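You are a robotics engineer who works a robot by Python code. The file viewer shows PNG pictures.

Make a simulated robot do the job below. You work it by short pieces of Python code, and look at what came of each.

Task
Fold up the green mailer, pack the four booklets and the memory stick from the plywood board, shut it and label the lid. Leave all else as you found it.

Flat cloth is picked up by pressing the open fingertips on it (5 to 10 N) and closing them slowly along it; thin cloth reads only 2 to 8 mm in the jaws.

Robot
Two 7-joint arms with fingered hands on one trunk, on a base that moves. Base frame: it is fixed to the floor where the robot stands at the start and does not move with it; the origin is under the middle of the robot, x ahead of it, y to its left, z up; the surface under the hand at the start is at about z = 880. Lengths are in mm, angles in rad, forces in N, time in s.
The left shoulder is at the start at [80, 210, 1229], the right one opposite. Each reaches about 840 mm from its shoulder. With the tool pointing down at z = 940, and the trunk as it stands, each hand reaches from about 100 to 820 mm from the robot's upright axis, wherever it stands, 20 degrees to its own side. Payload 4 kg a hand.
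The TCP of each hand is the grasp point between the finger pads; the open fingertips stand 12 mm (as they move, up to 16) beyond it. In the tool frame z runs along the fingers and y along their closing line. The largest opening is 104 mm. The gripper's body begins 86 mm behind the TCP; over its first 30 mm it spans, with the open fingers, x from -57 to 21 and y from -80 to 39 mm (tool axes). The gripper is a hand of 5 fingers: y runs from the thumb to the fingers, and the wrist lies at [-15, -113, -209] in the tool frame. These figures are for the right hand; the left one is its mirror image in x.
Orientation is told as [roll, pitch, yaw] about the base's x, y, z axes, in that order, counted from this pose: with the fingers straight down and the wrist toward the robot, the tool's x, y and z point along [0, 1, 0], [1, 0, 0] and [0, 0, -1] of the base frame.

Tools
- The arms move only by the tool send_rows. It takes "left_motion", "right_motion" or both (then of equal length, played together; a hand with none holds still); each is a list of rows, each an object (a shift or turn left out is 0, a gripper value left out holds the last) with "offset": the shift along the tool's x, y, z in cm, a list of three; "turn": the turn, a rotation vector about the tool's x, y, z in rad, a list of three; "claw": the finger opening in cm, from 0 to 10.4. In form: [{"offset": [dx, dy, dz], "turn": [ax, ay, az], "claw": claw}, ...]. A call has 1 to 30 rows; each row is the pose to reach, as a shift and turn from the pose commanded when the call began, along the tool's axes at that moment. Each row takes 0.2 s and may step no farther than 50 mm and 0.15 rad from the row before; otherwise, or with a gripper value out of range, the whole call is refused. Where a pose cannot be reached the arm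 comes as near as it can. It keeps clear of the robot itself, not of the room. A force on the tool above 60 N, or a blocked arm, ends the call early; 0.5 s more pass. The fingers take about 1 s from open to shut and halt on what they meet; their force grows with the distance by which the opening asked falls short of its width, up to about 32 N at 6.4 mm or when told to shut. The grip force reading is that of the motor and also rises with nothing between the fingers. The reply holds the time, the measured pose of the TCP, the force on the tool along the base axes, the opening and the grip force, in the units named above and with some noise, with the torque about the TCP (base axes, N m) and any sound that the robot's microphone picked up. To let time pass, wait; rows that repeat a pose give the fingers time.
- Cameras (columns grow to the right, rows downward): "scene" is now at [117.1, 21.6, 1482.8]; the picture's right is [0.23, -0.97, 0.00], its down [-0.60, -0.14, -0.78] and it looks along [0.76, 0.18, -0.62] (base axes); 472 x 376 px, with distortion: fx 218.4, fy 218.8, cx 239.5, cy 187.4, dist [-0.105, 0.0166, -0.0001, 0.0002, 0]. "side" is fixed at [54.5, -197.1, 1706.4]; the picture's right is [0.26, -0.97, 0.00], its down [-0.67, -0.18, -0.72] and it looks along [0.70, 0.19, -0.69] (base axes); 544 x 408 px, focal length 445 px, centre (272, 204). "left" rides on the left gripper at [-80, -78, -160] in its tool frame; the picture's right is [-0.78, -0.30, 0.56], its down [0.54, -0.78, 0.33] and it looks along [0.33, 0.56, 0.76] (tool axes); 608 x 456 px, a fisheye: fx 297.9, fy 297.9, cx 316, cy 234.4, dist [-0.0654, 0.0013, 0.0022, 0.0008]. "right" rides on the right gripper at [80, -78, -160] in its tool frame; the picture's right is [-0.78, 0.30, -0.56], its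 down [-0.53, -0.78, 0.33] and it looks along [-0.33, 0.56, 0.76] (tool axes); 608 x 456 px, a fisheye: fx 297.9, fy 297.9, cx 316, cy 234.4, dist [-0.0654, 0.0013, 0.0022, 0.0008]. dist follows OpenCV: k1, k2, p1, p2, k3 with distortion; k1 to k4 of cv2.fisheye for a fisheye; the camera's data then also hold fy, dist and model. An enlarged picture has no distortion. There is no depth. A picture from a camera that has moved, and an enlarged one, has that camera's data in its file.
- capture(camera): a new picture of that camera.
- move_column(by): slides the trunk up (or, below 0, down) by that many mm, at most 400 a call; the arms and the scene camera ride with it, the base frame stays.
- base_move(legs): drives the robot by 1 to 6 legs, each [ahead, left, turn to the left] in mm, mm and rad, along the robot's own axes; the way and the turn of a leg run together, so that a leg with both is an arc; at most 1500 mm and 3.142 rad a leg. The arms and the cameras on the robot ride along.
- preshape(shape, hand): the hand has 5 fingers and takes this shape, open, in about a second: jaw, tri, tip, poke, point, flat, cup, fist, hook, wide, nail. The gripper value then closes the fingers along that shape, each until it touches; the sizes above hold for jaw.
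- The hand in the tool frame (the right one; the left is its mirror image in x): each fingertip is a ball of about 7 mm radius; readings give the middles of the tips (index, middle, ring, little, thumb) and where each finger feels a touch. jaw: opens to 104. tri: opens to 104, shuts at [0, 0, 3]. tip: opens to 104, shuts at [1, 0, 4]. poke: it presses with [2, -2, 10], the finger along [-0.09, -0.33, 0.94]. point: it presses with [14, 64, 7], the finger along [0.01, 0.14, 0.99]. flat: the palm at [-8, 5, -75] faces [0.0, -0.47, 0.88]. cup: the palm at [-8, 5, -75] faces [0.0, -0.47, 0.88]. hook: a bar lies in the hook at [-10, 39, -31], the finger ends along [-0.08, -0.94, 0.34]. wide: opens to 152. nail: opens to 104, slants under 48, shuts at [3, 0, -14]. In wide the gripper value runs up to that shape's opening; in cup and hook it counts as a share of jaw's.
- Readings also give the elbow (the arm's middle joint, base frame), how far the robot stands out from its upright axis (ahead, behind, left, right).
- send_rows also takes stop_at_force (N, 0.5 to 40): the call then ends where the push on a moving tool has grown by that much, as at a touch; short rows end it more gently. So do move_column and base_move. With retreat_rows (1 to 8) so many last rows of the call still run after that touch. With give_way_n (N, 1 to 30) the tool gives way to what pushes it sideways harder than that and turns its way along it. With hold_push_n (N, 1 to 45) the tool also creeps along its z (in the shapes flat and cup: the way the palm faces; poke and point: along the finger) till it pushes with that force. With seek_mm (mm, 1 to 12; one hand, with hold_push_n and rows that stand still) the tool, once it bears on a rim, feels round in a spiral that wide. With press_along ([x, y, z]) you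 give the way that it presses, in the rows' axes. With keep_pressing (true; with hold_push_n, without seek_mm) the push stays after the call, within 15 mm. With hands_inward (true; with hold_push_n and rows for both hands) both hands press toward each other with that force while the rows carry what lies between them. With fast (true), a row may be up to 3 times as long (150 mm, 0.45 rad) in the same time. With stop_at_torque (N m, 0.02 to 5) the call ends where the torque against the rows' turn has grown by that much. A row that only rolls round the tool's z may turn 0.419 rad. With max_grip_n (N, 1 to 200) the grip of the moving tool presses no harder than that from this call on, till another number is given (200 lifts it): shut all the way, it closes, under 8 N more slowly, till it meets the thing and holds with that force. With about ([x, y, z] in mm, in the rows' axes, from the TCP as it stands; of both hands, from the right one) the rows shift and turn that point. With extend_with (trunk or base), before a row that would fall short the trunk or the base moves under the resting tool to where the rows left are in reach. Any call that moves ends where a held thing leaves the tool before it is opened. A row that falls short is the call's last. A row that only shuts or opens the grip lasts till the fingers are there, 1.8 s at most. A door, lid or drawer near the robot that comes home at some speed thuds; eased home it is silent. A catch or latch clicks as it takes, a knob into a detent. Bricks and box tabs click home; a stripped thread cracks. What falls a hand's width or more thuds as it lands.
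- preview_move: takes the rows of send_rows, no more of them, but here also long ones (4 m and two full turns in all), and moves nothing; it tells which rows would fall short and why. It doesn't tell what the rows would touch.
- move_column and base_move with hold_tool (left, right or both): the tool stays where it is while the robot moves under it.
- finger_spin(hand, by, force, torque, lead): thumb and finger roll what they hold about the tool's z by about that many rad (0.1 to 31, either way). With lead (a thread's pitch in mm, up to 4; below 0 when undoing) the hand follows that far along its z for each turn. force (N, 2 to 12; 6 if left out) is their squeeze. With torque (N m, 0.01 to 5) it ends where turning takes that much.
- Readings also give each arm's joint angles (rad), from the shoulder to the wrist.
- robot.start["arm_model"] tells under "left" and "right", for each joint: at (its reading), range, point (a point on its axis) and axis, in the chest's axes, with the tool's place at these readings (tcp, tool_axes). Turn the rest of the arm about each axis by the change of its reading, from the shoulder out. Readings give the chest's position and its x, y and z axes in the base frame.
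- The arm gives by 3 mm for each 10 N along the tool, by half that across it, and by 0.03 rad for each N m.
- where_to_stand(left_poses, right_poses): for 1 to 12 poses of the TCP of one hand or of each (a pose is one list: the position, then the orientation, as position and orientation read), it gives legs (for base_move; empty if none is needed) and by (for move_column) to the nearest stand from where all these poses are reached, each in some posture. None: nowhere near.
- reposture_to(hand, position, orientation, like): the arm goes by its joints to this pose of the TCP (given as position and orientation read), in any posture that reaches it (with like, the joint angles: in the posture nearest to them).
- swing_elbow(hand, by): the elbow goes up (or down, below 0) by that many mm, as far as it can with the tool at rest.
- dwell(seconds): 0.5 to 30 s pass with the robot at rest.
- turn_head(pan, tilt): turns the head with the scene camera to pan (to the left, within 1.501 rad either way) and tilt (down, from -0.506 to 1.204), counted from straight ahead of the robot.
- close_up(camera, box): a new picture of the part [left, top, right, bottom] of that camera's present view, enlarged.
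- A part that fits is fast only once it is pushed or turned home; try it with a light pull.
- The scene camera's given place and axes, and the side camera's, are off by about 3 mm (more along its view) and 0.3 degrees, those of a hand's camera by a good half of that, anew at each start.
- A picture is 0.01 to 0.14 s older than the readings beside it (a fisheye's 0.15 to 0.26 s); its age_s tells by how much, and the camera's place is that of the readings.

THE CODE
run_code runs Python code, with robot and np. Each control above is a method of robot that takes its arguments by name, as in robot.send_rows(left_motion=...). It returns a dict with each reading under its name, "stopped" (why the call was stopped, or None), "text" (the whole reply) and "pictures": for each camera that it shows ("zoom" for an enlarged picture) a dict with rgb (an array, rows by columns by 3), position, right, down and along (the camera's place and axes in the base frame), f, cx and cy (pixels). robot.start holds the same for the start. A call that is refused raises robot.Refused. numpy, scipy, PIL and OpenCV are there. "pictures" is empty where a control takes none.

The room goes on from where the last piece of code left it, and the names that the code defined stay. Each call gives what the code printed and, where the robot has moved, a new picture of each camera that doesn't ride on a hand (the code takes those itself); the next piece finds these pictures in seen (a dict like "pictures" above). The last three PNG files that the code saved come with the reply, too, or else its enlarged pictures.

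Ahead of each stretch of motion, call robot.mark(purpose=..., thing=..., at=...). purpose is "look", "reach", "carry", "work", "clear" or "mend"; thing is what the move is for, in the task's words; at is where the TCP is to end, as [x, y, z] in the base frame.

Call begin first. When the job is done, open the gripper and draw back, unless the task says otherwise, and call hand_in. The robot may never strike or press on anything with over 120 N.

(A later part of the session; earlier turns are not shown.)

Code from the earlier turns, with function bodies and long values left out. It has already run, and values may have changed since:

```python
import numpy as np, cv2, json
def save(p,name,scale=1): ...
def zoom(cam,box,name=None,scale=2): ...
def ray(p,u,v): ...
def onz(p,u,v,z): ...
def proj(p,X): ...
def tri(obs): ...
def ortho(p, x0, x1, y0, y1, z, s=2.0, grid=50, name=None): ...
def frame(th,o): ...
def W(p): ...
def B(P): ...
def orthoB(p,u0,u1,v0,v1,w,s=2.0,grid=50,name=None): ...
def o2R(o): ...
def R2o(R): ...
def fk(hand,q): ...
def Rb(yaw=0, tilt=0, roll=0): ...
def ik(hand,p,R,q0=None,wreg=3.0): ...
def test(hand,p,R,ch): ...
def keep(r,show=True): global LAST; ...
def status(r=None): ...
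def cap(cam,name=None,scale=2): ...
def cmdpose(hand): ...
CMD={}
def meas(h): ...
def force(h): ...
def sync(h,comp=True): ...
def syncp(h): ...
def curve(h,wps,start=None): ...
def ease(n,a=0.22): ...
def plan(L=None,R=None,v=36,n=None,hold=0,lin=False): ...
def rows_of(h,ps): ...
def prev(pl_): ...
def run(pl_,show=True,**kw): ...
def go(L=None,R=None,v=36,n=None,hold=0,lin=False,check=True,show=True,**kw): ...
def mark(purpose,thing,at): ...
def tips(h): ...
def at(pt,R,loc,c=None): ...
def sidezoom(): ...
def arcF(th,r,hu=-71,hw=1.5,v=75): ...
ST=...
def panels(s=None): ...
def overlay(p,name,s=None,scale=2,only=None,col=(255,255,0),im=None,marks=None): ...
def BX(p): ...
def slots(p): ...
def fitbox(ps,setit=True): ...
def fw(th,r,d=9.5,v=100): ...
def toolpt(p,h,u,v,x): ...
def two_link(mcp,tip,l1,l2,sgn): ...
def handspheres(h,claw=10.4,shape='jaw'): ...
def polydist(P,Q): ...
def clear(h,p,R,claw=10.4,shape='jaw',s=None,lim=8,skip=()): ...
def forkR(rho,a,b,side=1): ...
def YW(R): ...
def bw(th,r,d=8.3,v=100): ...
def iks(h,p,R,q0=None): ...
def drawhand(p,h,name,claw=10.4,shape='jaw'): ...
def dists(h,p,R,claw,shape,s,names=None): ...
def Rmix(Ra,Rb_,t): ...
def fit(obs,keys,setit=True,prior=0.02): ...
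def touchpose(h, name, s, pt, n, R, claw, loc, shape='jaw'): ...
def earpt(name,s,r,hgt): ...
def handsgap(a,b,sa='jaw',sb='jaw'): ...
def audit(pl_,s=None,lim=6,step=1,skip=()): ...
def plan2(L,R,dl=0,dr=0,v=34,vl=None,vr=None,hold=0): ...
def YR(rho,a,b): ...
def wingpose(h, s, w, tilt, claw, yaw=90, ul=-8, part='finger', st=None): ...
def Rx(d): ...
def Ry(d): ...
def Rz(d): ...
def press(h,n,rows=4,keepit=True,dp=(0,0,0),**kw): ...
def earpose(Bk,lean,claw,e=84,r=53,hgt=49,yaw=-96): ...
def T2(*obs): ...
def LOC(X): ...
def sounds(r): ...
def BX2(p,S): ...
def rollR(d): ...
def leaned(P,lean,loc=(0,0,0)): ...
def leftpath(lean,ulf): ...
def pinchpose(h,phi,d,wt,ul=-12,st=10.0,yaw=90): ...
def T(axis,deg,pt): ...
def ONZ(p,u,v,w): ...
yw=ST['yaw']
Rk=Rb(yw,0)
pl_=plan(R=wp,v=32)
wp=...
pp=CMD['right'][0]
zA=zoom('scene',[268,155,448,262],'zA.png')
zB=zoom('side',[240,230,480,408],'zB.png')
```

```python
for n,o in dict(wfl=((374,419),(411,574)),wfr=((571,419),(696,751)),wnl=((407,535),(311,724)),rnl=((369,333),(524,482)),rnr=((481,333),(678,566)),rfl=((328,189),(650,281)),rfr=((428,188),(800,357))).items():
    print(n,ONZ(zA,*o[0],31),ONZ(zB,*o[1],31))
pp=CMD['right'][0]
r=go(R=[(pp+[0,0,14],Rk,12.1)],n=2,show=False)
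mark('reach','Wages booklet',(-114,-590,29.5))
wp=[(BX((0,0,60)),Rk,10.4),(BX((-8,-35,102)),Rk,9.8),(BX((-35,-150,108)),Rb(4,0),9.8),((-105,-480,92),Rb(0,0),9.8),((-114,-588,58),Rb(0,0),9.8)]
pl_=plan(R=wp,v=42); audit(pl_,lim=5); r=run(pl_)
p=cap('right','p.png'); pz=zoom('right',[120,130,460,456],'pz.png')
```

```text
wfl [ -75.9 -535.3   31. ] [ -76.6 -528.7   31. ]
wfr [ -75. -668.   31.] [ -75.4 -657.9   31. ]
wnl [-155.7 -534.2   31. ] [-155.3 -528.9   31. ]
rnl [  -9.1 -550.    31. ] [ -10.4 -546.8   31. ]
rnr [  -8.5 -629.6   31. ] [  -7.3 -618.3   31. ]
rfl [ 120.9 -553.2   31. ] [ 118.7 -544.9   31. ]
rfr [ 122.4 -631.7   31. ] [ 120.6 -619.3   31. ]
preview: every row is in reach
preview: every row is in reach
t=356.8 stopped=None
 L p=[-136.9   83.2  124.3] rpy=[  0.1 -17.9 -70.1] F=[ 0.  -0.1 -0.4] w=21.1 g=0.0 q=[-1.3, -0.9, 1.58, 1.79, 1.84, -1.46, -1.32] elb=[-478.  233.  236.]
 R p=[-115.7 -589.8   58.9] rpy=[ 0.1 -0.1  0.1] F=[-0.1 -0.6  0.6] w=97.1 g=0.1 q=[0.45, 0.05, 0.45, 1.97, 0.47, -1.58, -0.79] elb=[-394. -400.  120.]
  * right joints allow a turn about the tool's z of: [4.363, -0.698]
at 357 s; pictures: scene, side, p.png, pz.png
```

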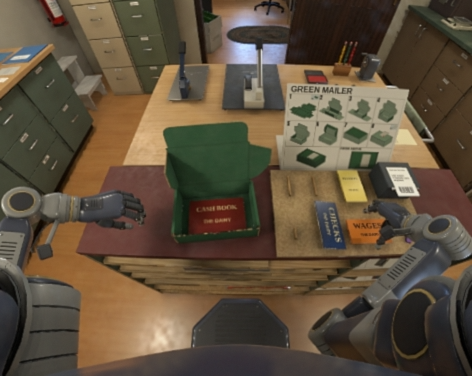

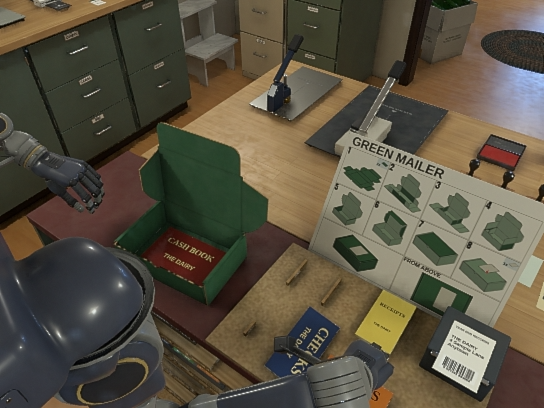

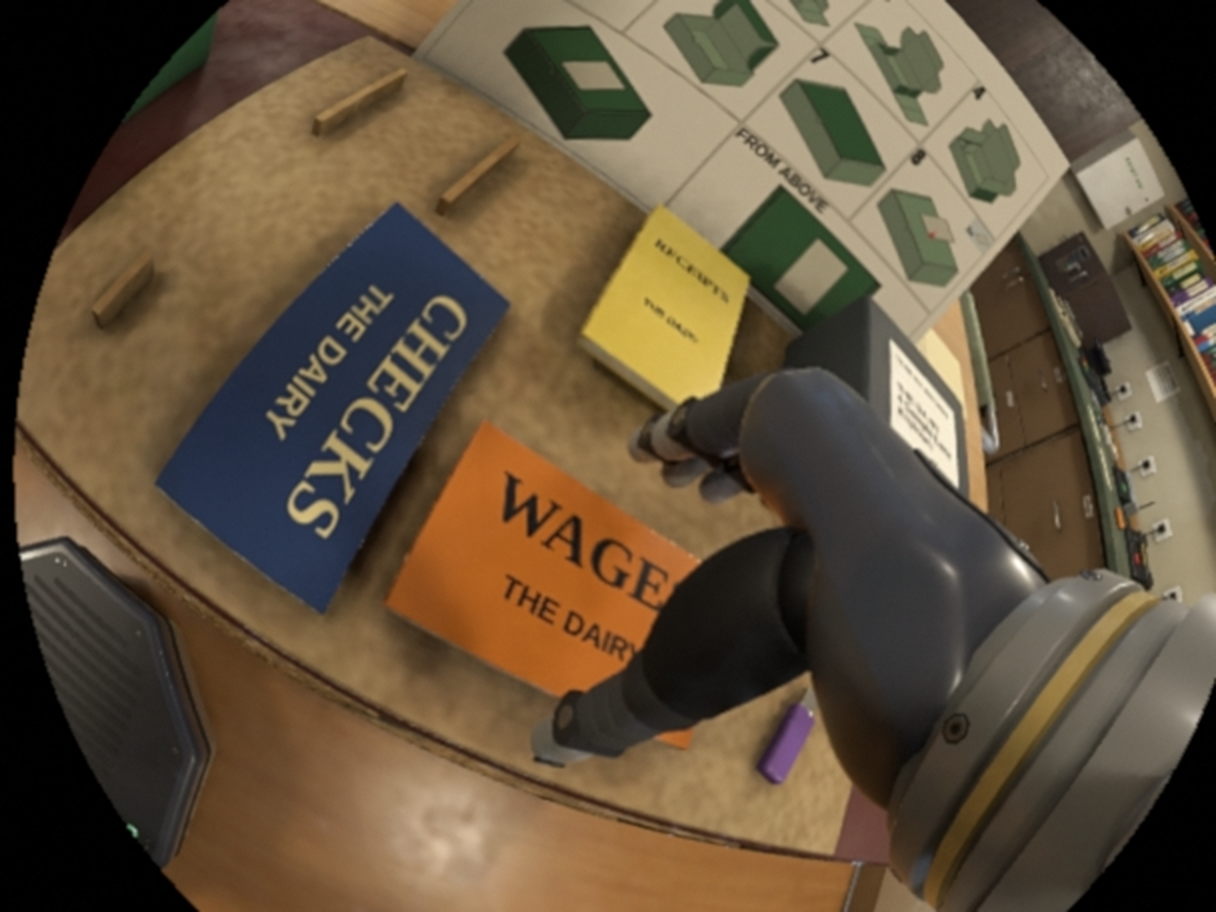

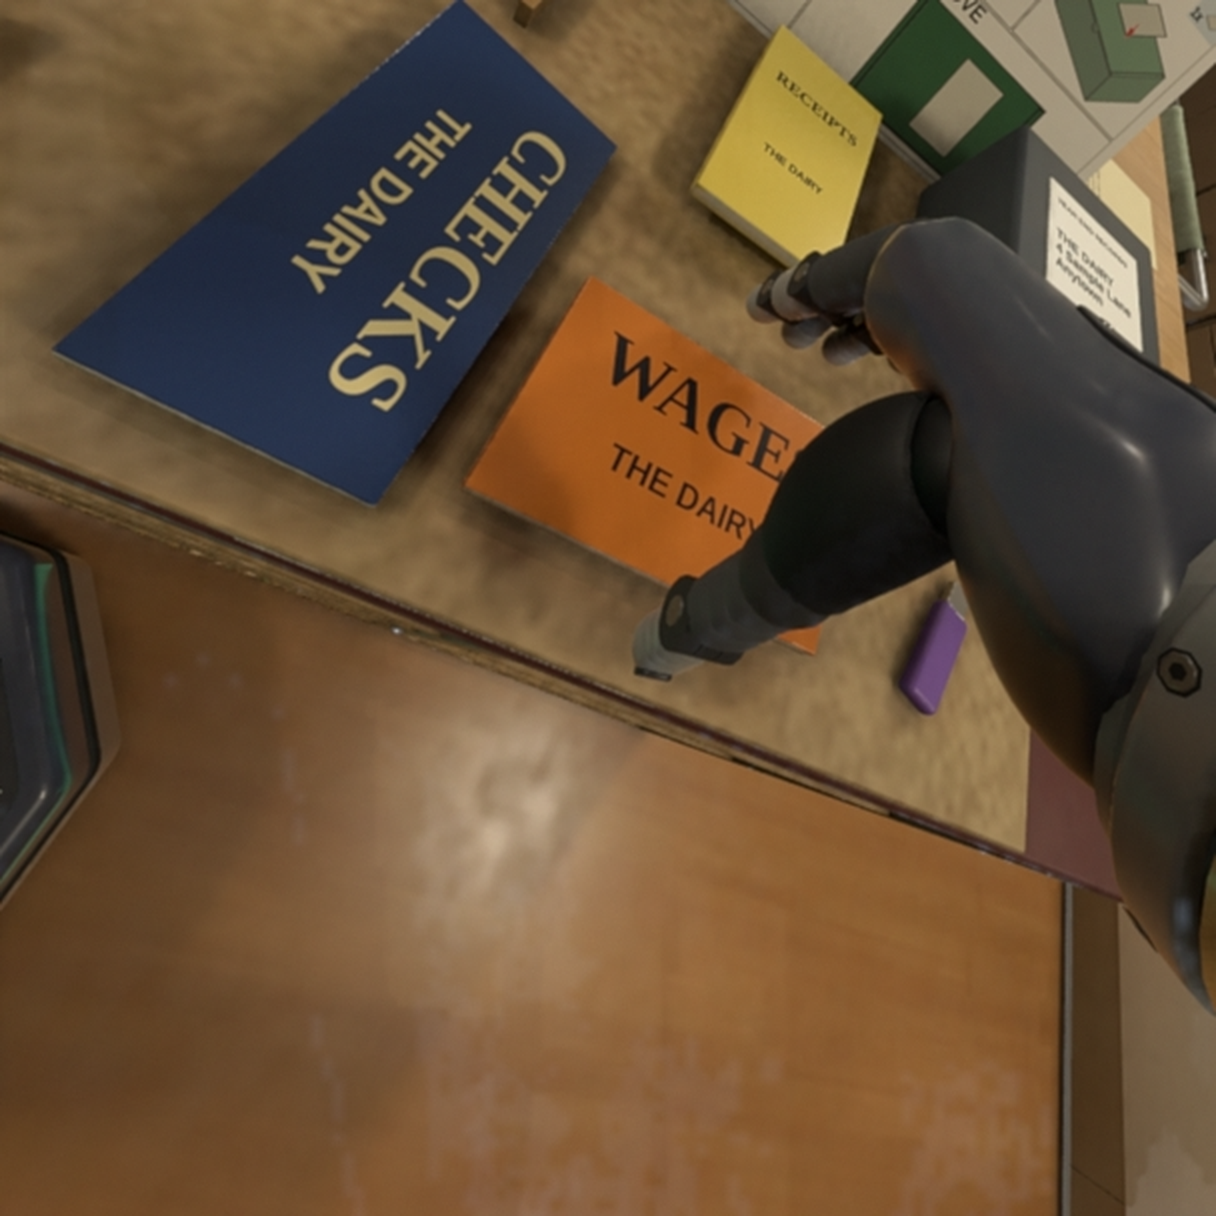

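```python
pW,pzW,zA0,zB0=p,pz,zA,zB
for n,o in dict(w_fl=[(pz,592,279),(zB,411,574)],w_nl=[(pz,467,485),(zB,311,724)],w_nr=[(pz,815,653),(zA,617,537)],w_nlA=[(pz,467,485),(zA,407,535)],w_flA=[(pz,592,279),(zA,374,419)],
 ck_fl=[(p,398,202),(zB,317,355)],ck_fr=[(pz,616,147),(zB,452,453)],ck_nl=[(pz,54,349),(zB,112,627)],ck_nr=[(pz,375,503),(zB,257,738)],ck_nrA=[(pz,375,503),(zA,378,559)],
 r_nl=[(pz,696,183),(zB,524,482)],r_nlb=[(pz,693,194),(zB,522,492)],r_fl=[(pz,783,26),(zB,650,281)],r_fr=[(pz,882,115),(zB,800,357)],
 board_fl=[(p,367,37),(zB,240,67)],slat_b=[(p,318,134),(zB,215,262)],slat_t=[(p,316,120),(zB,215,247)],stick_n=[(pz,917,697),(zA,710,536)],stick_f=[(pz,953,607),(zA,703,480)],
 lab_fl=[(pz,1051,177),(zB,974,418)]).items():
    print(n,*T2(*o))
```

```text
w_fl [ -81.8 -530.7   39.4] [0.9, 0.9]
w_nl [-156.5 -530.3   35.9] [0.9, 0.9]
w_nr [-148.6 -681.3    6.7] [2.5, 2.5]
w_nlA [-156.7 -531.    36.4] [0.9, 0.9]
w_flA [ -79.8 -531.6   36.6] [1.2, 1.2]
ck_fl [  -7.1 -440.1   28.4] [2.0, 2.0]
ck_fr [ -11.5 -513.3   20.5] [1.5, 1.5]
ck_nl [-164.7 -437.4   19. ] [0.5, 0.5]
ck_nr [-167.6 -513.4   20.6] [1.3, 1.3]
ck_nrA [-168.2 -514.7   24.8] [0.9, 0.9]
r_nl [ -11.  -547.3   30.7] [0.8, 0.8]
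r_nlb [ -14.8 -548.7   28.6] [1.0, 1.0]
r_fl [ 116.5 -547.2   31.9] [2.4, 2.4]
r_fr [ 118.5 -620.8   31.5] [2.0, 2.0]
board_fl [ 140.  -299.8    1.3] [2.1, 2.1]
slat_b [  22.6 -364.     7.4] [2.4, 2.4]
slat_t [  24.7 -360.3   14.4] [0.7, 0.7]
stick_n [-139.1 -766.9  -21.3] [2.5, 2.5]
stick_f [ -90.2 -793.3  -32.6] [1.6, 1.6]
lab_fl [  91.8 -695.3   85.8] [1.9, 1.9]
at 357 s; pictures: none, as the robot has not moved
```

```python
for w_ in (26,30,34):
    print(w_,[np.round(ONZ(pz,*q,w_)[:2],1) for q in ((592,279),(467,485),(815,653))], 'rec',[np.round(ONZ(pz,*q,w_)[:2],1) for q in ((696,183),(783,26),(882,115))])
for w_ in (18,32): print('ck',w_,[np.round(ONZ(pz,*q,w_)[:2],1) for q in ((616,147),(375,503),(54,349))],ONZ(p,398,202,w_))
for w_ in (10,15,20): print('stick',w_,ONZ(pz,917,697,w_),ONZ(pz,953,607,w_),ONZ(zA,710,536,w_),ONZ(zA,703,480,w_),ONZ(zA,697,461,w_))
```

```text
26 [array([ -74.6, -532.3]), array([-153.7, -531.9]), array([-153.3, -663. ])] rec [array([  -7.3, -548.7]), array([ 123.8, -550.2]), array([ 125. , -624.9])]
30 [array([ -77.1, -531.9]), array([-154.5, -531.5]), array([-154.1, -659.9])] rec [array([ -11.2, -547.9]), array([ 117.2, -549.4]), array([ 118.4, -622.5])]
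34 [array([ -79.6, -531.5]), array([-155.4, -531. ]), array([-154.9, -656.7])] rec [array([ -15.1, -547.1]), array([ 110.7, -548.6]), array([ 111.8, -620.2])]
ck 18 [array([ -10.7, -514.5]), array([-166.4, -514.4]), array([-164.8, -437.6])] [   3.1 -438.4   18. ]
ck 32 [array([ -23.4, -514.3]), array([-168.3, -514.3]), array([-166.8, -442.8])] [ -10.6 -443.5   32. ]
stick 10 [-148.  -731.3   10. ] [-106.3 -746.    10. ] [-147.8 -742.6   10. ] [-109.3 -755.6   10. ] [ -95.7 -757.7   10. ]
stick 15 [-149. -726.   15.] [-108.4 -740.4   15. ] [-149.5 -738.3   15. ] [-111.4 -751.2   15. ] [ -97.9 -753.3   15. ]
stick 20 [-150.1 -720.8   20. ] [-110.5 -734.8   20. ] [-151.3 -734.1   20. ] [-113.4 -746.8   20. ] [-100.  -748.9   20. ]
at 357 s; pictures: none, as the robot has not moved
```

```python
r=go(R=[((-114.5,-591,40),Rb(0,0),9.8)],n=2,show=False)
r=go(R=[((-114.5,-591,28),Rb(0,0),9.8)],n=2,stop_at_force=4)
if not r['stopped']:
    r=go(R=[((-114.5,-591,28),Rb(0,0),6.4)],n=2,hold=2,max_grip_n=16)
p=cap('right','p.png')
```

```text
preview: every row is in reach
preview: every row is in reach
t=358.5 stopped=None
 L p=[-136.7   83.1  124.2] rpy=[  0.1 -17.9 -70.1] F=[-0.2 -0.3 -0.3] w=21.1 g=0.0 q=[-1.3, -0.9, 1.58, 1.78, 1.84, -1.46, -1.32] elb=[-478.  234.  235.]
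 R p=[-113.1 -591.2   27.7] rpy=[ 0.1 -0.1  0.1] F=[-0.9  0.5  0.3] w=97.1 g=0.0 q=[0.45, 0.0, 0.44, 1.9, 0.49, -1.47, -0.83] elb=[-407. -393.  122.]
  * right joints allow a turn about the tool's z of: [2.094, -0.873]
preview: every row is in reach
t=360.2 stopped=None
 L p=[-136.9   83.2  124.3] rpy=[  0.1 -17.9 -70.1] F=[ 0.6 -0.4 -0.5] w=21.1 g=0.0 q=[-1.3, -0.9, 1.58, 1.79, 1.84, -1.46, -1.32] elb=[-479.  233.  238.]
 R p=[-115.1 -592.1   27.1] rpy=[ 0.1 -0.1  0.1] F=[-0.3 -0.2 -0.4] w=80.7 g=16.4 q=[0.45, 0.0, 0.44, 1.9, 0.49, -1.47, -0.83] elb=[-407. -393.  122.]
  * left_mean force: [0.09, 0.06, 0.05]
  * right_mean force: [0.2, -0.1, 0.16]
  * right_touch: [[6.8, 41.1, 3.1], [-10.7, 41.1, 4.4], [-26.6, 40.6, -0.2], None, [1.2, -39.6, 2.8]]
  * right joints allow a turn about the tool's z of: [2.094, -0.873]
at 360 s; pictures: scene, side, p.png
```

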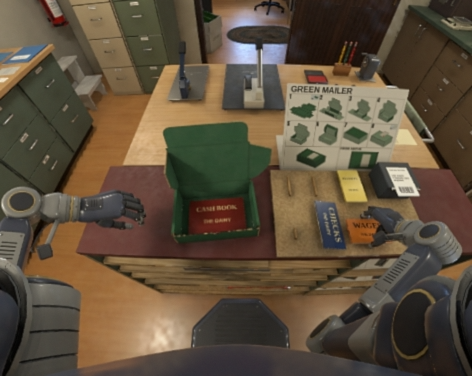

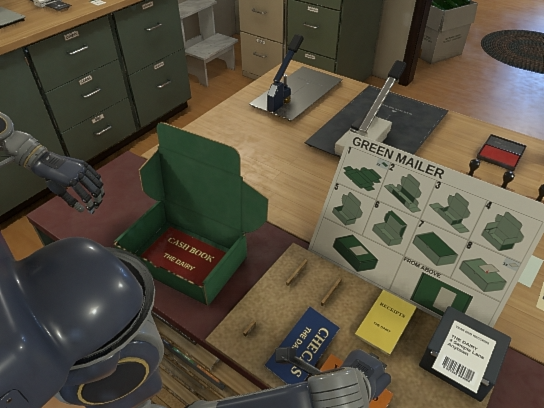

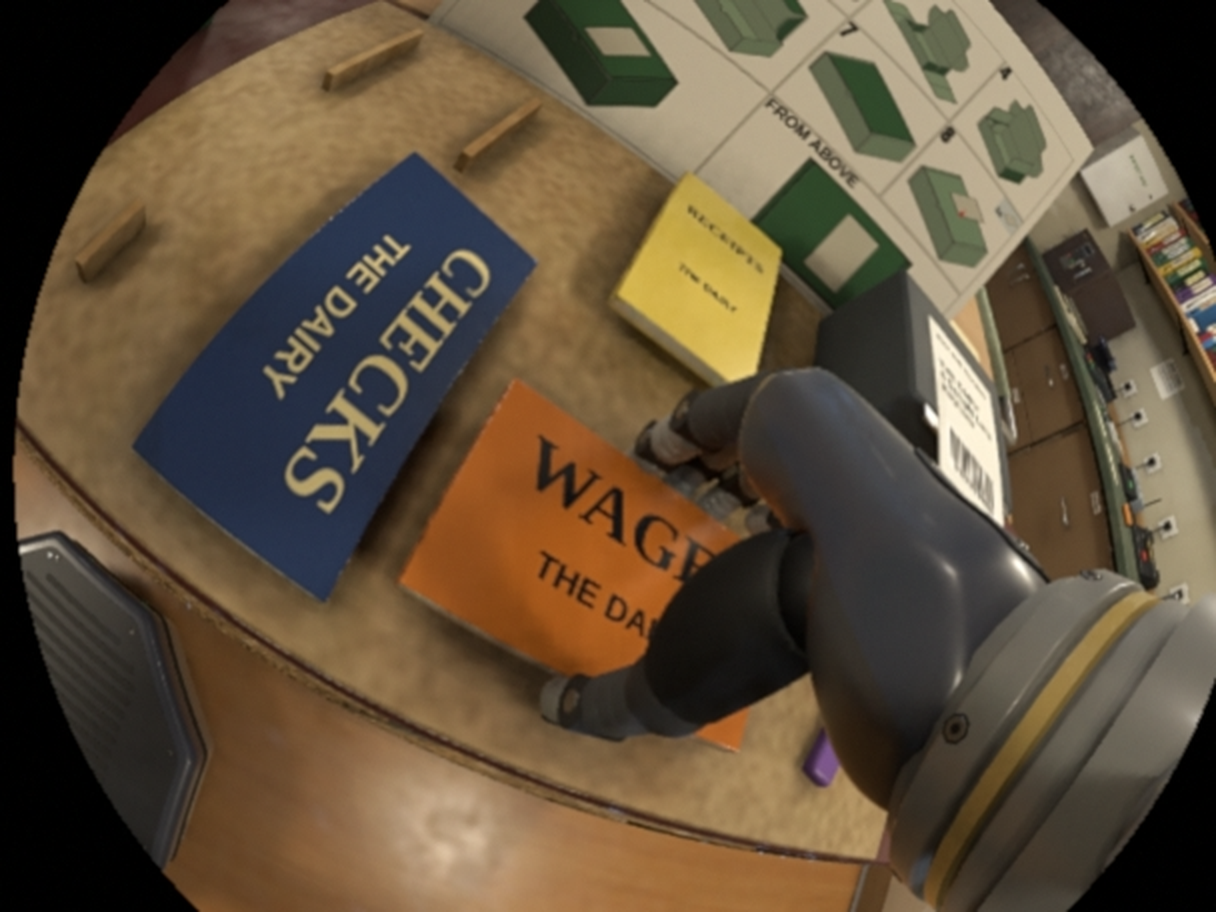

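```python
pW2=p
mark('carry','Wages booklet',BX((0,3,27)))
wp=[((-114,-588,50),Rb(0,0),6.4),((-100,-520,92),Rb(1,0),6.4),(BX((-20,-190,112)),Rb(5,0),6.4),(BX((-3,-35,106)),Rk,6.4),(BX((0,2,75)),Rk,6.4),(BX((0,3,38)),Rk,6.4)]
pl_=plan(R=wp,v=38); audit(pl_,lim=5); r=run(pl_)
p=cap('right','p.png'); zs=zoom('scene',[140,130,300,260],'zs.png')
```

```text
preview: every row is in reach
t=364.8 stopped=None
 L p=[-136.8   83.7  124.1] rpy=[  0.1 -17.9 -70.1] F=[-0.8  0.3  0.3] w=21.1 g=0.1 q=[-1.3, -0.9, 1.58, 1.79, 1.84, -1.46, -1.32] elb=[-479.  233.  238.]
 R p=[ -49.6 -118.9   36.3] rpy=[0.1 0.  6.4] F=[-0.6 -0.3 -0.5] w=81.6 g=16.9 q=[-0.54, 0.32, -0.38, 1.61, -0.34, -1.45, 0.78] elb=[-324. -377.  129.]
  * right_touch: [[5.7, 41.7, 2.4], [-10.9, 40.9, 3.6], [-26.9, 40.9, 0.0], None, [2.2, -38.7, 3.7]]
  * right joints allow a turn about the tool's z of: [2.443, -3.665]
at 365 s; pictures: scene, side, p.png, zs.png
```

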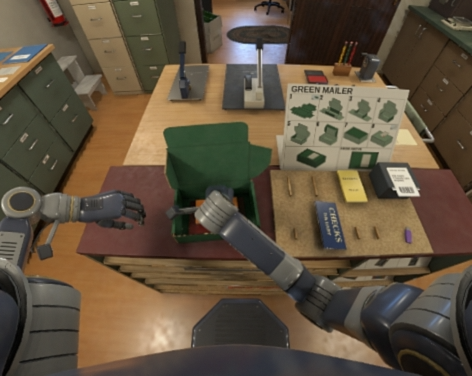

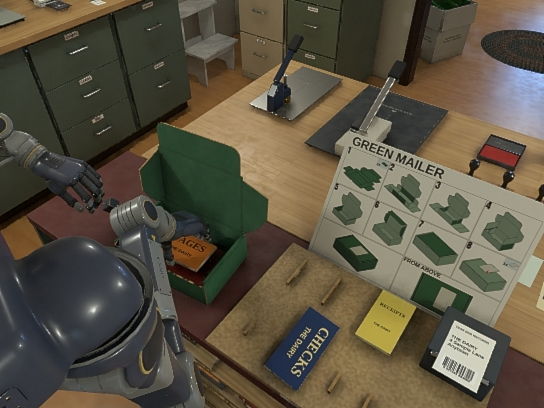

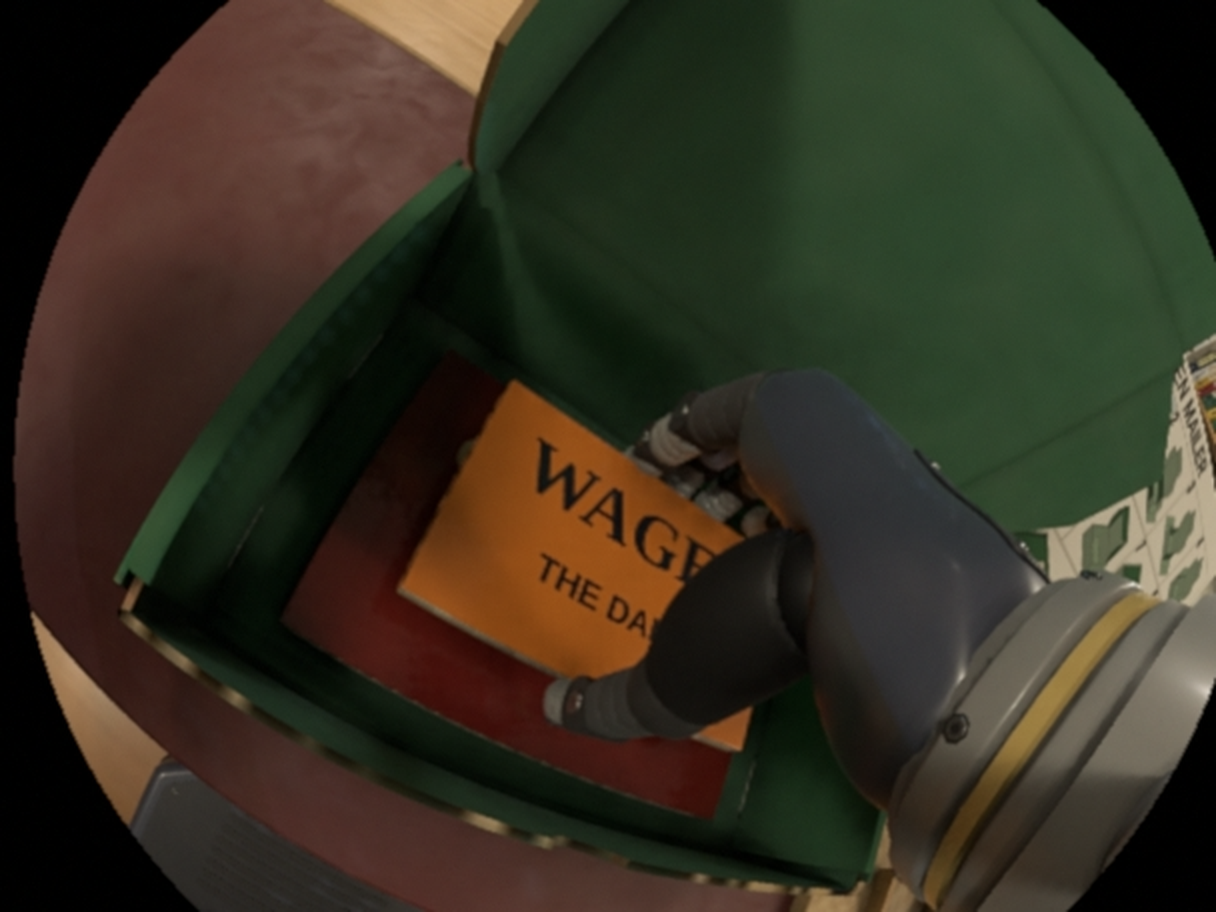

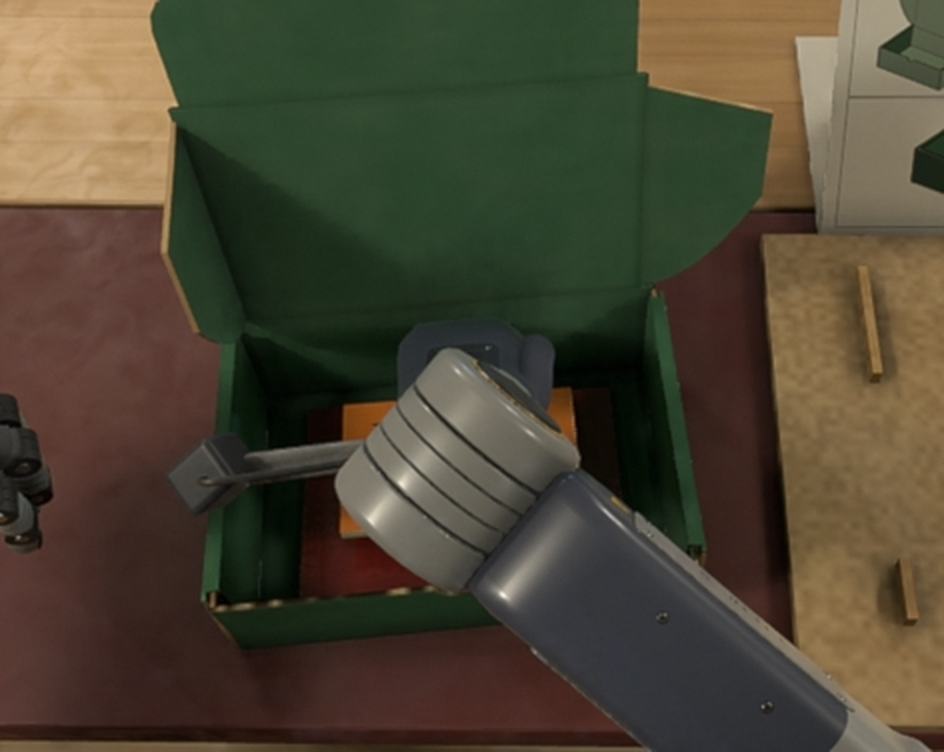

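```python
r=go(R=[(BX((0,3,25.5)),Rk,6.4)],n=3,stop_at_force=2.5)
pp=CMD['right'][0]
mark('clear','Wages booklet',pp+[0,0,70])
r=go(R=[(pp+[0,0,1],Rk,9.4)],n=2,hold=1,show=False)
print('disp',[ONZ(zB0,*q,9) for q in ((813,622),(942,357))],[ONZ(zA0,*q,9) for q in ((533,321),(487,207))])
wp=[(BX((0,0,60)),Rk,9.4),(BX((-8,-35,102)),Rb(12,0),9.4),(BX((-25,-160,112)),Rb(38,0),9.4),((10,-470,98),Rb(75,0),9.4),((48,-580,62),Rb(90,0),9.4)]
pl_=plan(R=wp,v=42); audit(pl_,lim=5)
```

```text
preview: every row is in reach
t=365.8 stopped=None
 L p=[-136.9   83.7  124.1] rpy=[  0.1 -17.9 -70.1] F=[-1.5 -0.2 -0.2] w=21.1 g=0.0 q=[-1.3, -0.9, 1.58, 1.79, 1.84, -1.46, -1.32] elb=[-479.  233.  238.]
 R p=[ -51.5 -118.7   25.6] rpy=[0.1 0.  6.4] F=[-0.5  0.9  0.9] w=79.4 g=16.2 q=[-0.54, 0.31, -0.38, 1.58, -0.35, -1.41, 0.8] elb=[-329. -380.  128.]
  * right_touch: [[5.5, 41.2, 3.0], [-10.2, 42.1, 6.6], [-27.0, 40.5, 0.2], None, [1.7, -37.2, 2.3]]
  * right joints allow a turn about the tool's z of: [2.443, -3.665]
preview: every row is in reach
disp [array([  15.8, -674.1,    9. ]), array([ 176.5, -671.9,    9. ])] [array([  14.9, -687. ,    9. ]), array([ 120.9, -688.6,    9. ])]
preview: every row is in reach
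at 367 s; pictures: scene, side
```

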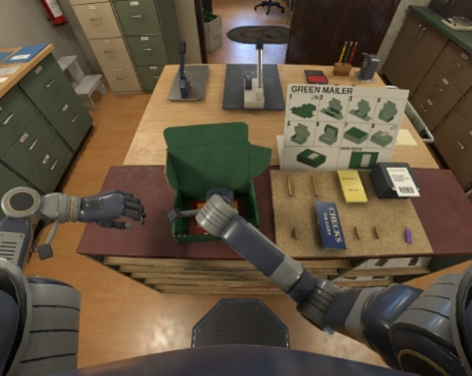

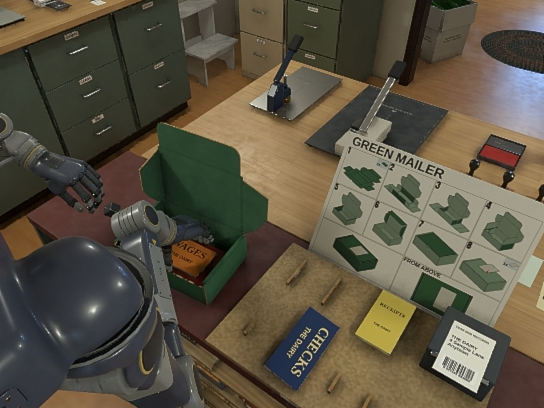

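```python
mark('reach','Receipts booklet',(52,-584,29))
r=run(pl_)
p=cap('right','p.png'); zs=zoom('scene',[140,130,300,260],'zs.png')
```

```text
t=371.6 stopped=None
 L p=[-136.8   82.8  124.4] rpy=[  0.1 -17.9 -70.1] F=[ 0.4  0.1 -0.6] w=21.1 g=0.0 q=[-1.3, -0.9, 1.58, 1.79, 1.84, -1.46, -1.32] elb=[-479.  233.  235.]
 R p=[  47.2 -582.7   62.2] rpy=[ 0.3 -0.1 89.9] F=[0.3 0.6 0.3] w=92.4 g=0.0 q=[0.61, 0.98, -0.12, 0.64, 0.69, -1.92, -1.98] elb=[-199. -546.  240.]
  * right joints allow a turn about the tool's z of: [4.887, -0.698]
at 372 s; pictures: scene, side, p.png, zs.png
```

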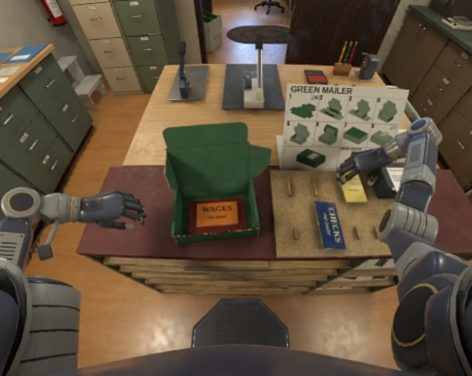

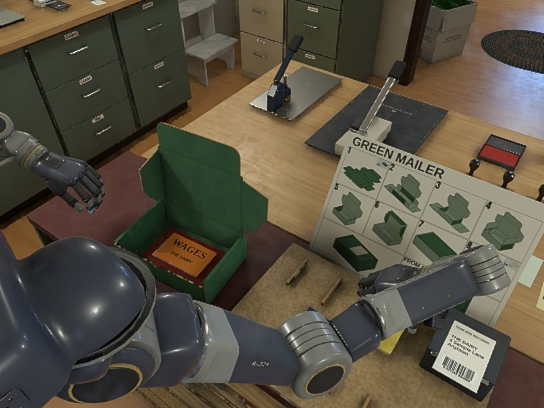

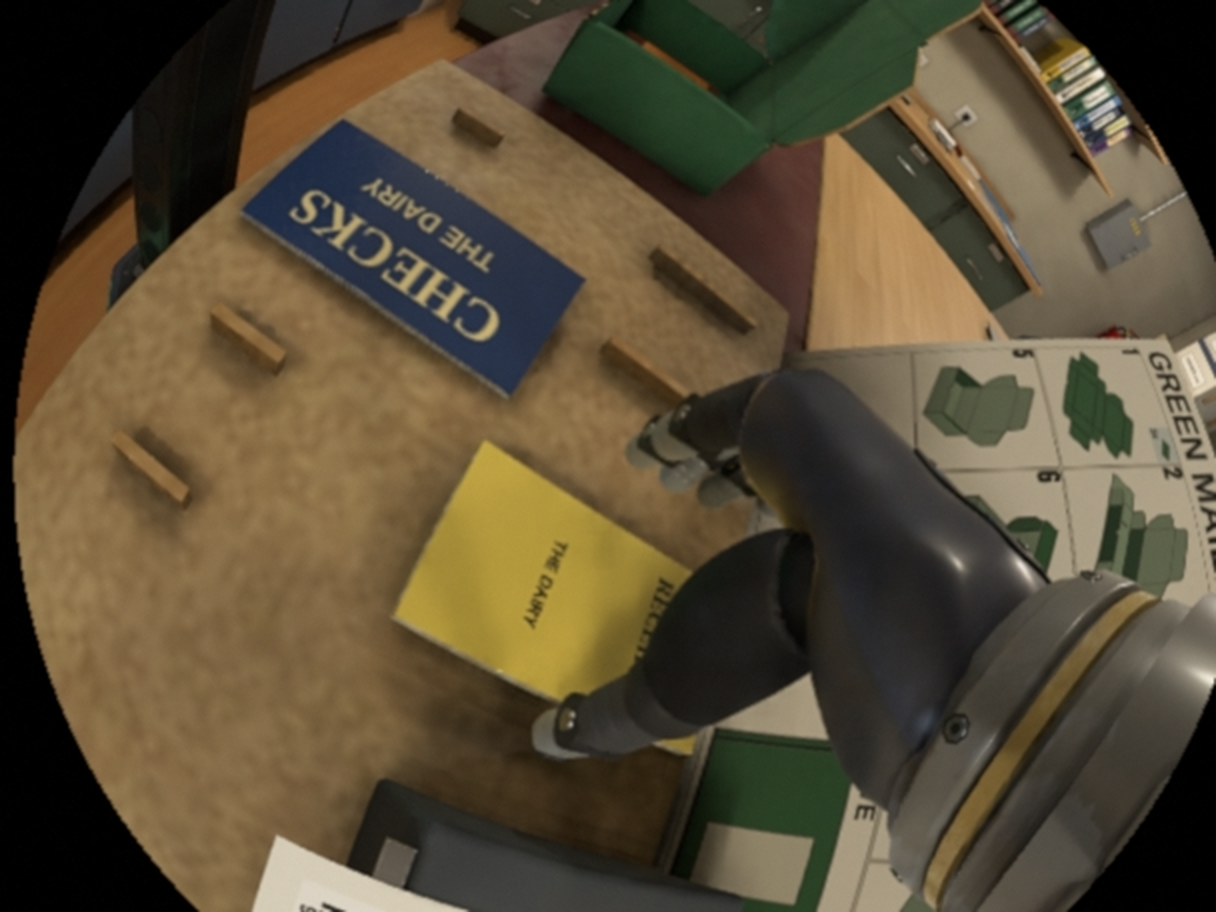

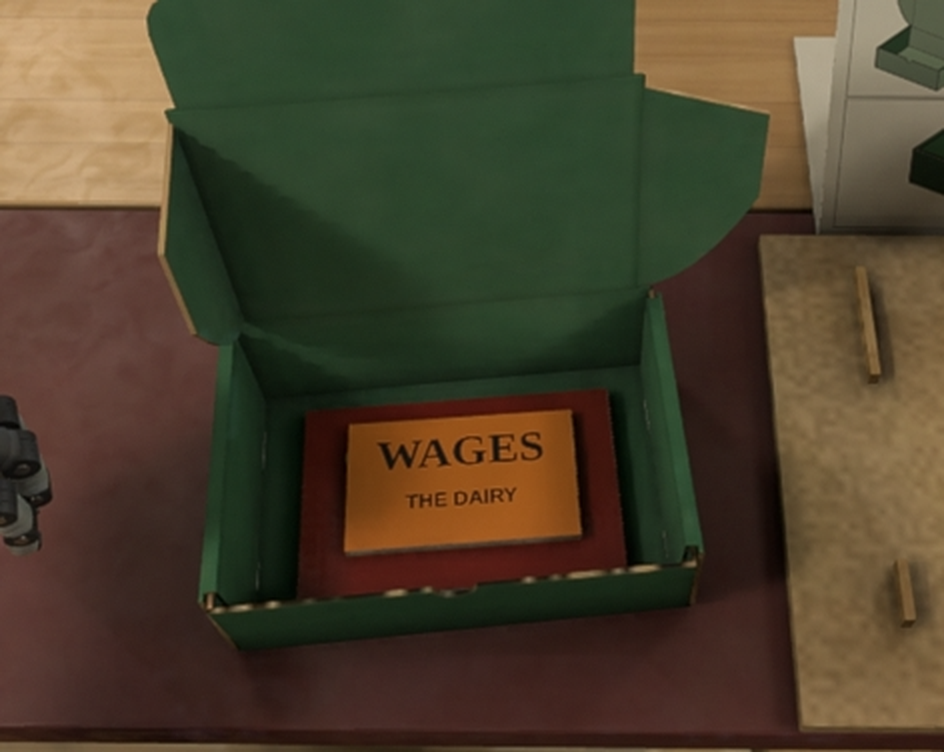

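```python
pR1=p
for n,o in dict(r_nl=[(pW,583,337),(pW2,613,295),(p,486,441)],r_nr=[(p,394,617),(zB0,678,566)],ck_fl=[(pW,398,202),(p,585,280)],ck_fr=[(pW,510,303),(p,510,394)],ck_nl=[(pW,158,482),(p,342,119)],ck_nr=[(pW,325,611),(p,241,210)],
 board_fl=[(pW,367,37),(p,787,310)],lab_nl=[(p,277,836),(zB0,872,634)],slat2_b=[(pW,442,213),(p,600,353)]).items():
    print(n,*T2(*o))
print([np.round(ONZ(p,*q,31),1) for q in ((486,441),(394,617),(691,754))])
```

```text
r_nl [  -9.7 -547.2   29.3] [2.4, 1.0, 1.6]
r_nr [  -8.9 -620.3   32.4] [1.9, 1.9]
ck_fl [  -8.2 -442.3   30.6] [0.9, 0.9]
ck_fr [  -8.6 -513.3   17.2] [0.5, 0.5]
ck_nl [-165.3 -442.8   31.8] [0.7, 0.7]
ck_nr [-165.4 -514.1   18.5] [0.5, 0.5]
board_fl [ 128.6 -309.2   11.3] [1.7, 1.7]
lab_nl [ -21.4 -695.5   85.2] [0.5, 0.5]
slat2_b [  20.7 -457.    11.1] [0.3, 0.3]
[array([  -8.9, -546.7,   31. ]), array([  -9.2, -621.9,   31. ]), array([ 119.8, -621. ,   31. ])]
at 372 s; pictures: none, as the robot has not moved
```

```python
R90=Rb(90,0)
r=go(R=[((52,-583,41),R90,9.4)],n=2,show=False)
r=go(R=[((52,-583,28.5),R90,9.4)],n=2,stop_at_force=4)
if not r['stopped']:
    r=go(R=[((52,-583,28.5),R90,5.8)],n=2,hold=2,max_grip_n=16)
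p=cap('right','p.png')
```

```text
preview: every row is in reach
preview: every row is in reach
t=373.4 stopped=None
 L p=[-135.4   82.4  124.8] rpy=[  0.1 -17.9 -70.1] F=[-0.8  0.  -0.6] w=21.1 g=0.0 q=[-1.3, -0.9, 1.58, 1.79, 1.84, -1.46, -1.32] elb=[-479.  233.  235.]
 R p=[  50.7 -584.1   28.9] rpy=[ 0.3 -0.1 90. ] F=[-0.4 -0.5  0.1] w=92.4 g=0.0 q=[0.6, 1.0, -0.13, 0.5, 0.68, -1.82, -2.06] elb=[-198. -546.  244.]
  * right joints allow a turn about the tool's z of: [4.538, -0.349]
preview: every row is in reach
t=375.3 stopped=None
 L p=[-135.3   82.4  124.8] rpy=[  0.1 -17.9 -70.1] F=[0.4 0.5 0. ] w=21.1 g=0.0 q=[-1.3, -0.9, 1.58, 1.79, 1.84, -1.46, -1.32] elb=[-479.  233.  235.]
 R p=[  50.8 -584.3   29. ] rpy=[ 0.3 -0.1 89.9] F=[ 0.5 -0.1  0. ] w=70.8 g=16.2 q=[0.61, 1.0, -0.13, 0.5, 0.68, -1.82, -2.06] elb=[-198. -546.  244.]
  * left_mean force: [0.01, -0.24, -0.14]
  * right_mean force: [-0.05, 0.11, 0.01]
  * right_touch: [[6.0, 38.8, 4.3], [-11.1, 39.6, 3.8], [-27.9, 38.4, 0.2], None, [0.5, -36.4, 2.5]]
  * right joints allow a turn about the tool's z of: [4.538, -0.349]
at 375 s; pictures: scene, side, p.png
```

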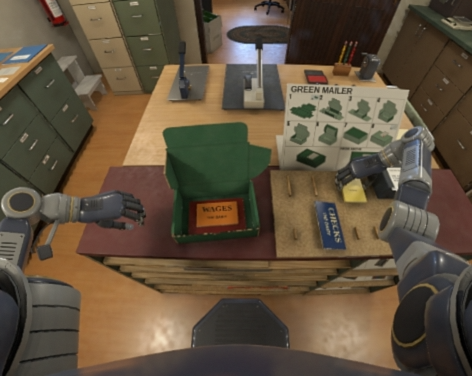

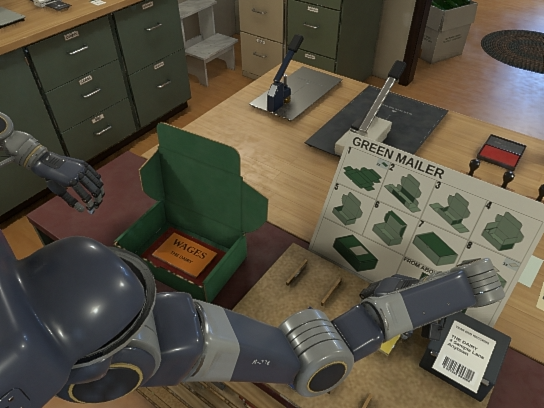

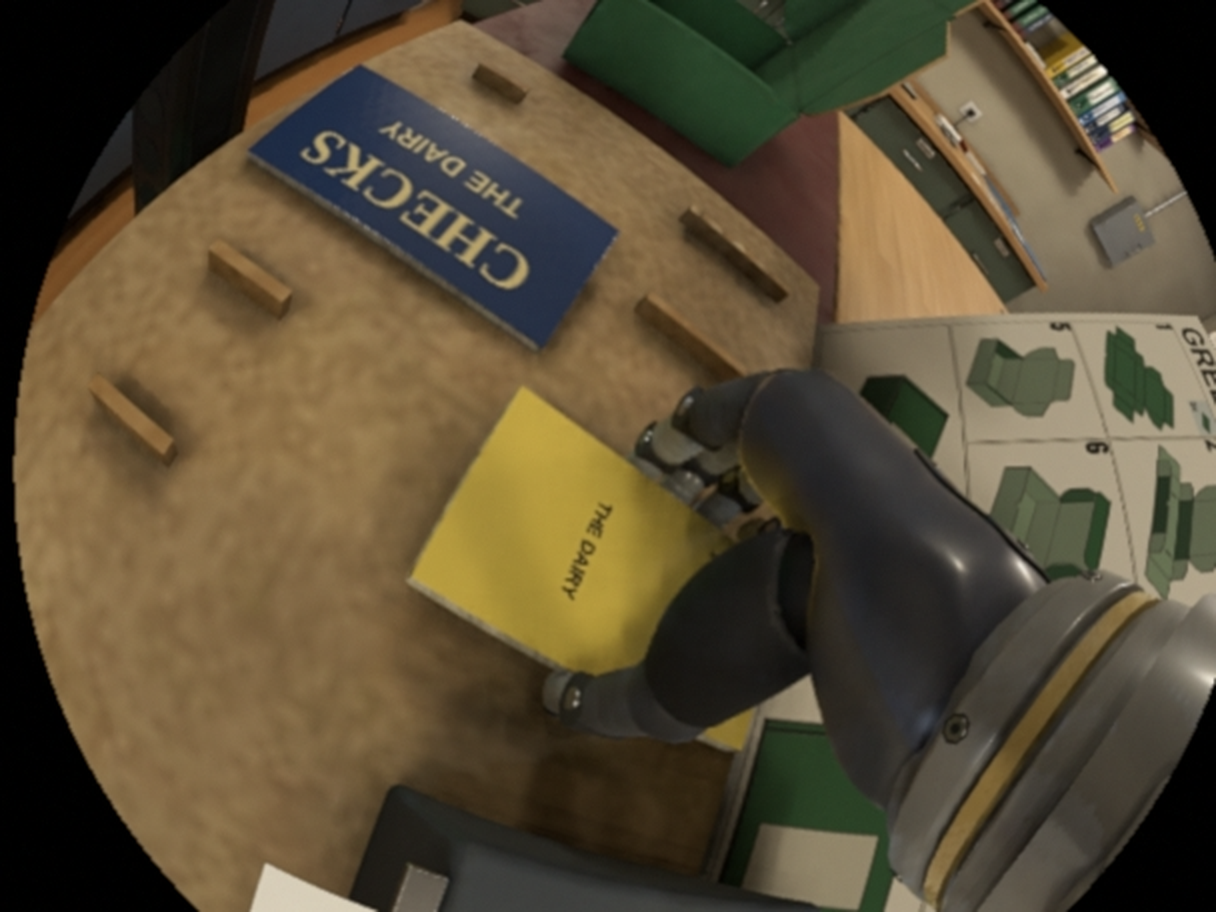

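```python
pR2=p
mark('carry','Receipts booklet',BX((0,4,32)))
wp=[((49,-581,52),R90,5.8),((10,-505,95),Rb(70,0),5.8),(BX((-15,-190,114)),Rb(30,0),5.8),(BX((-4,-35,106)),Rb(9,0),5.8),(BX((-1,2,78)),Rk,5.8),(BX((-1,4,43)),Rk,5.8)]
pl_=plan(R=wp,v=38); ok=audit(pl_,lim=5); assert ok; r=run(pl_)
p=cap('right','p.png')
```

```text
preview: every row is in reach
t=380.5 stopped=None
 L p=[-137.1   83.7  124.7] rpy=[  0.1 -17.9 -70.1] F=[ 0.3 -0.2  0.1] w=21.1 g=0.0 q=[-1.3, -0.9, 1.58, 1.79, 1.84, -1.46, -1.32] elb=[-480.  232.  233.]
 R p=[ -52.4 -117.5   42.5] rpy=[ 0.  -0.1  6.4] F=[ 0.2  1.1 -1. ] w=67.4 g=15.9 q=[-0.48, 0.34, -0.46, 1.61, -0.32, -1.47, 0.81] elb=[-317. -374.  129.]
  * right_touch: [[5.7, 38.9, 5.0], [-10.1, 38.2, 4.6], [-26.5, 38.3, -0.6], None, [1.1, -36.4, 3.6]]
  * right joints allow a turn about the tool's z of: [2.443, -3.665]
at 381 s; pictures: scene, side, p.png
```

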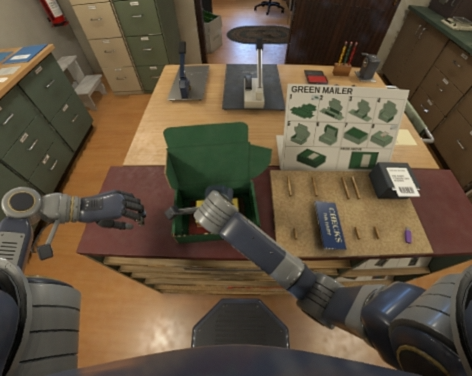

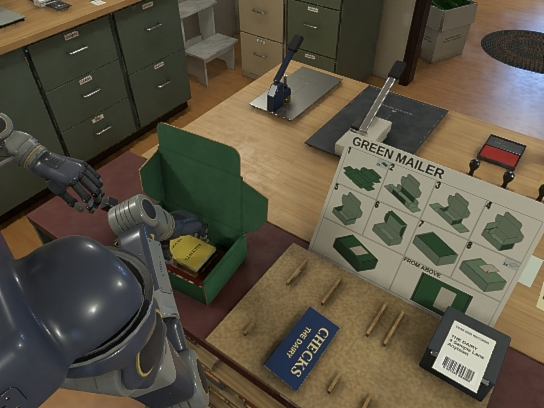

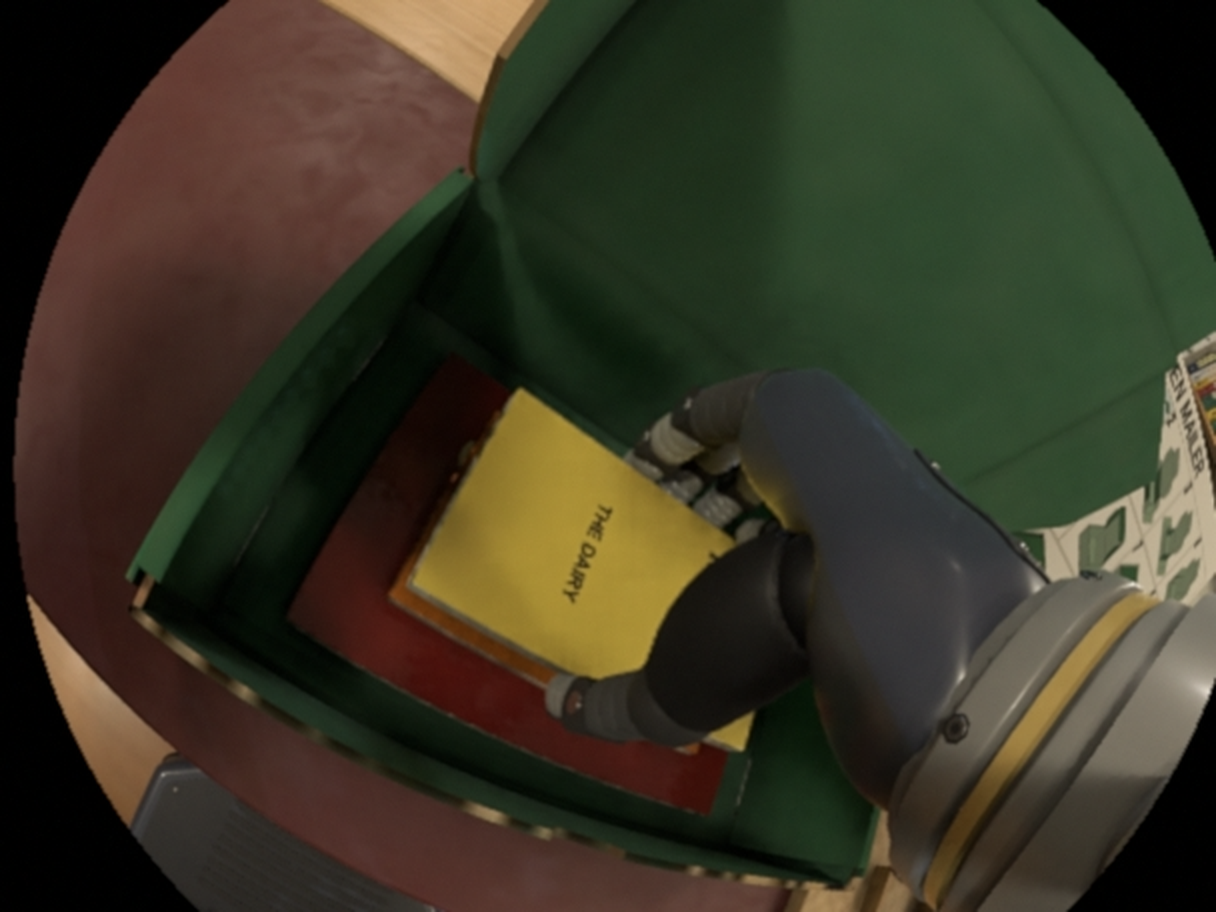

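```python
r=go(R=[(BX((-1,4,29)),Rk,5.8)],n=3,stop_at_force=2.5)
pp=CMD['right'][0]
mark('clear','Receipts booklet',pp+[0,0,70])
r=go(R=[(pp+[0,0,1],Rk,8.8)],n=2,hold=1,show=False)
Rc=Rb(90,6.5)
wp=[(BX((0,2,65)),Rk,8.8),(BX((-6,-35,102)),Rb(14,0),8.8),(BX((-30,-160,112)),Rb(45,2),8.8),((-80,-420,92),Rb(78,5),8.8),((-90,-478,48),Rc,8.8)]
pl_=plan(R=wp,v=42); ok=audit(pl_,lim=5); assert ok
mark('reach','Checks booklet',(-90,-478,26))
r=run(pl_)
p=cap('right','p.png'); zs=zoom('scene',[140,130,300,260],'zs.png')
```

```text
preview: every row is in reach
t=381.9 stopped=stopped in row 3 (right hand): the force on the tool changed by as much as was asked; the commanded pose now lies on the row's line, as far along as the tool got
 L p=[-137.1   83.7  124.7] rpy=[  0.1 -17.9 -70.1] F=[ 0.1  0.6 -0.7] w=21.1 g=0.1 q=[-1.3, -0.9, 1.58, 1.79, 1.84, -1.46, -1.32] elb=[-480.  232.  233.]
 R p=[ -50.9 -116.8   32.4] rpy=[ 0.  -0.1  6.4] F=[-1.1  0.2  1.5] w=67.5 g=15.7 q=[-0.48, 0.32, -0.46, 1.59, -0.33, -1.44, 0.82] elb=[-318. -380.  133.]
  * right_touch: [[6.2, 39.2, 4.3], [-11.1, 39.1, 4.7], [-28.2, 38.4, -0.3], None, [0.5, -36.2, 2.9]]
  * right joints allow a turn about the tool's z of: [2.443, -3.665]
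  * stopped in row 3 (right hand): the force on the tool changed by as much as was asked; the commanded pose now lies on the row's line, as far along as the tool got
preview: every row is in reach
preview: every row is in reach
t=387.5 stopped=None
 L p=[-136.4   82.7  124.4] rpy=[  0.1 -17.9 -70.1] F=[-0.   0.1 -0.5] w=21.1 g=0.1 q=[-1.3, -0.9, 1.58, 1.79, 1.84, -1.46, -1.32] elb=[-478.  233.  235.]
 R p=[ -92.  -477.9   48.4] rpy=[ 0.2 -6.5 90.1] F=[1.6 0.4 0.1] w=88.6 g=0.1 q=[1.07, 0.46, -0.67, 1.48, 1.08, -2.02, -1.64] elb=[-346. -518.  143.]
  * right joints allow a turn about the tool's z of: [2.967, -2.094]
at 388 s; pictures: scene, side, p.png, zs.png
```

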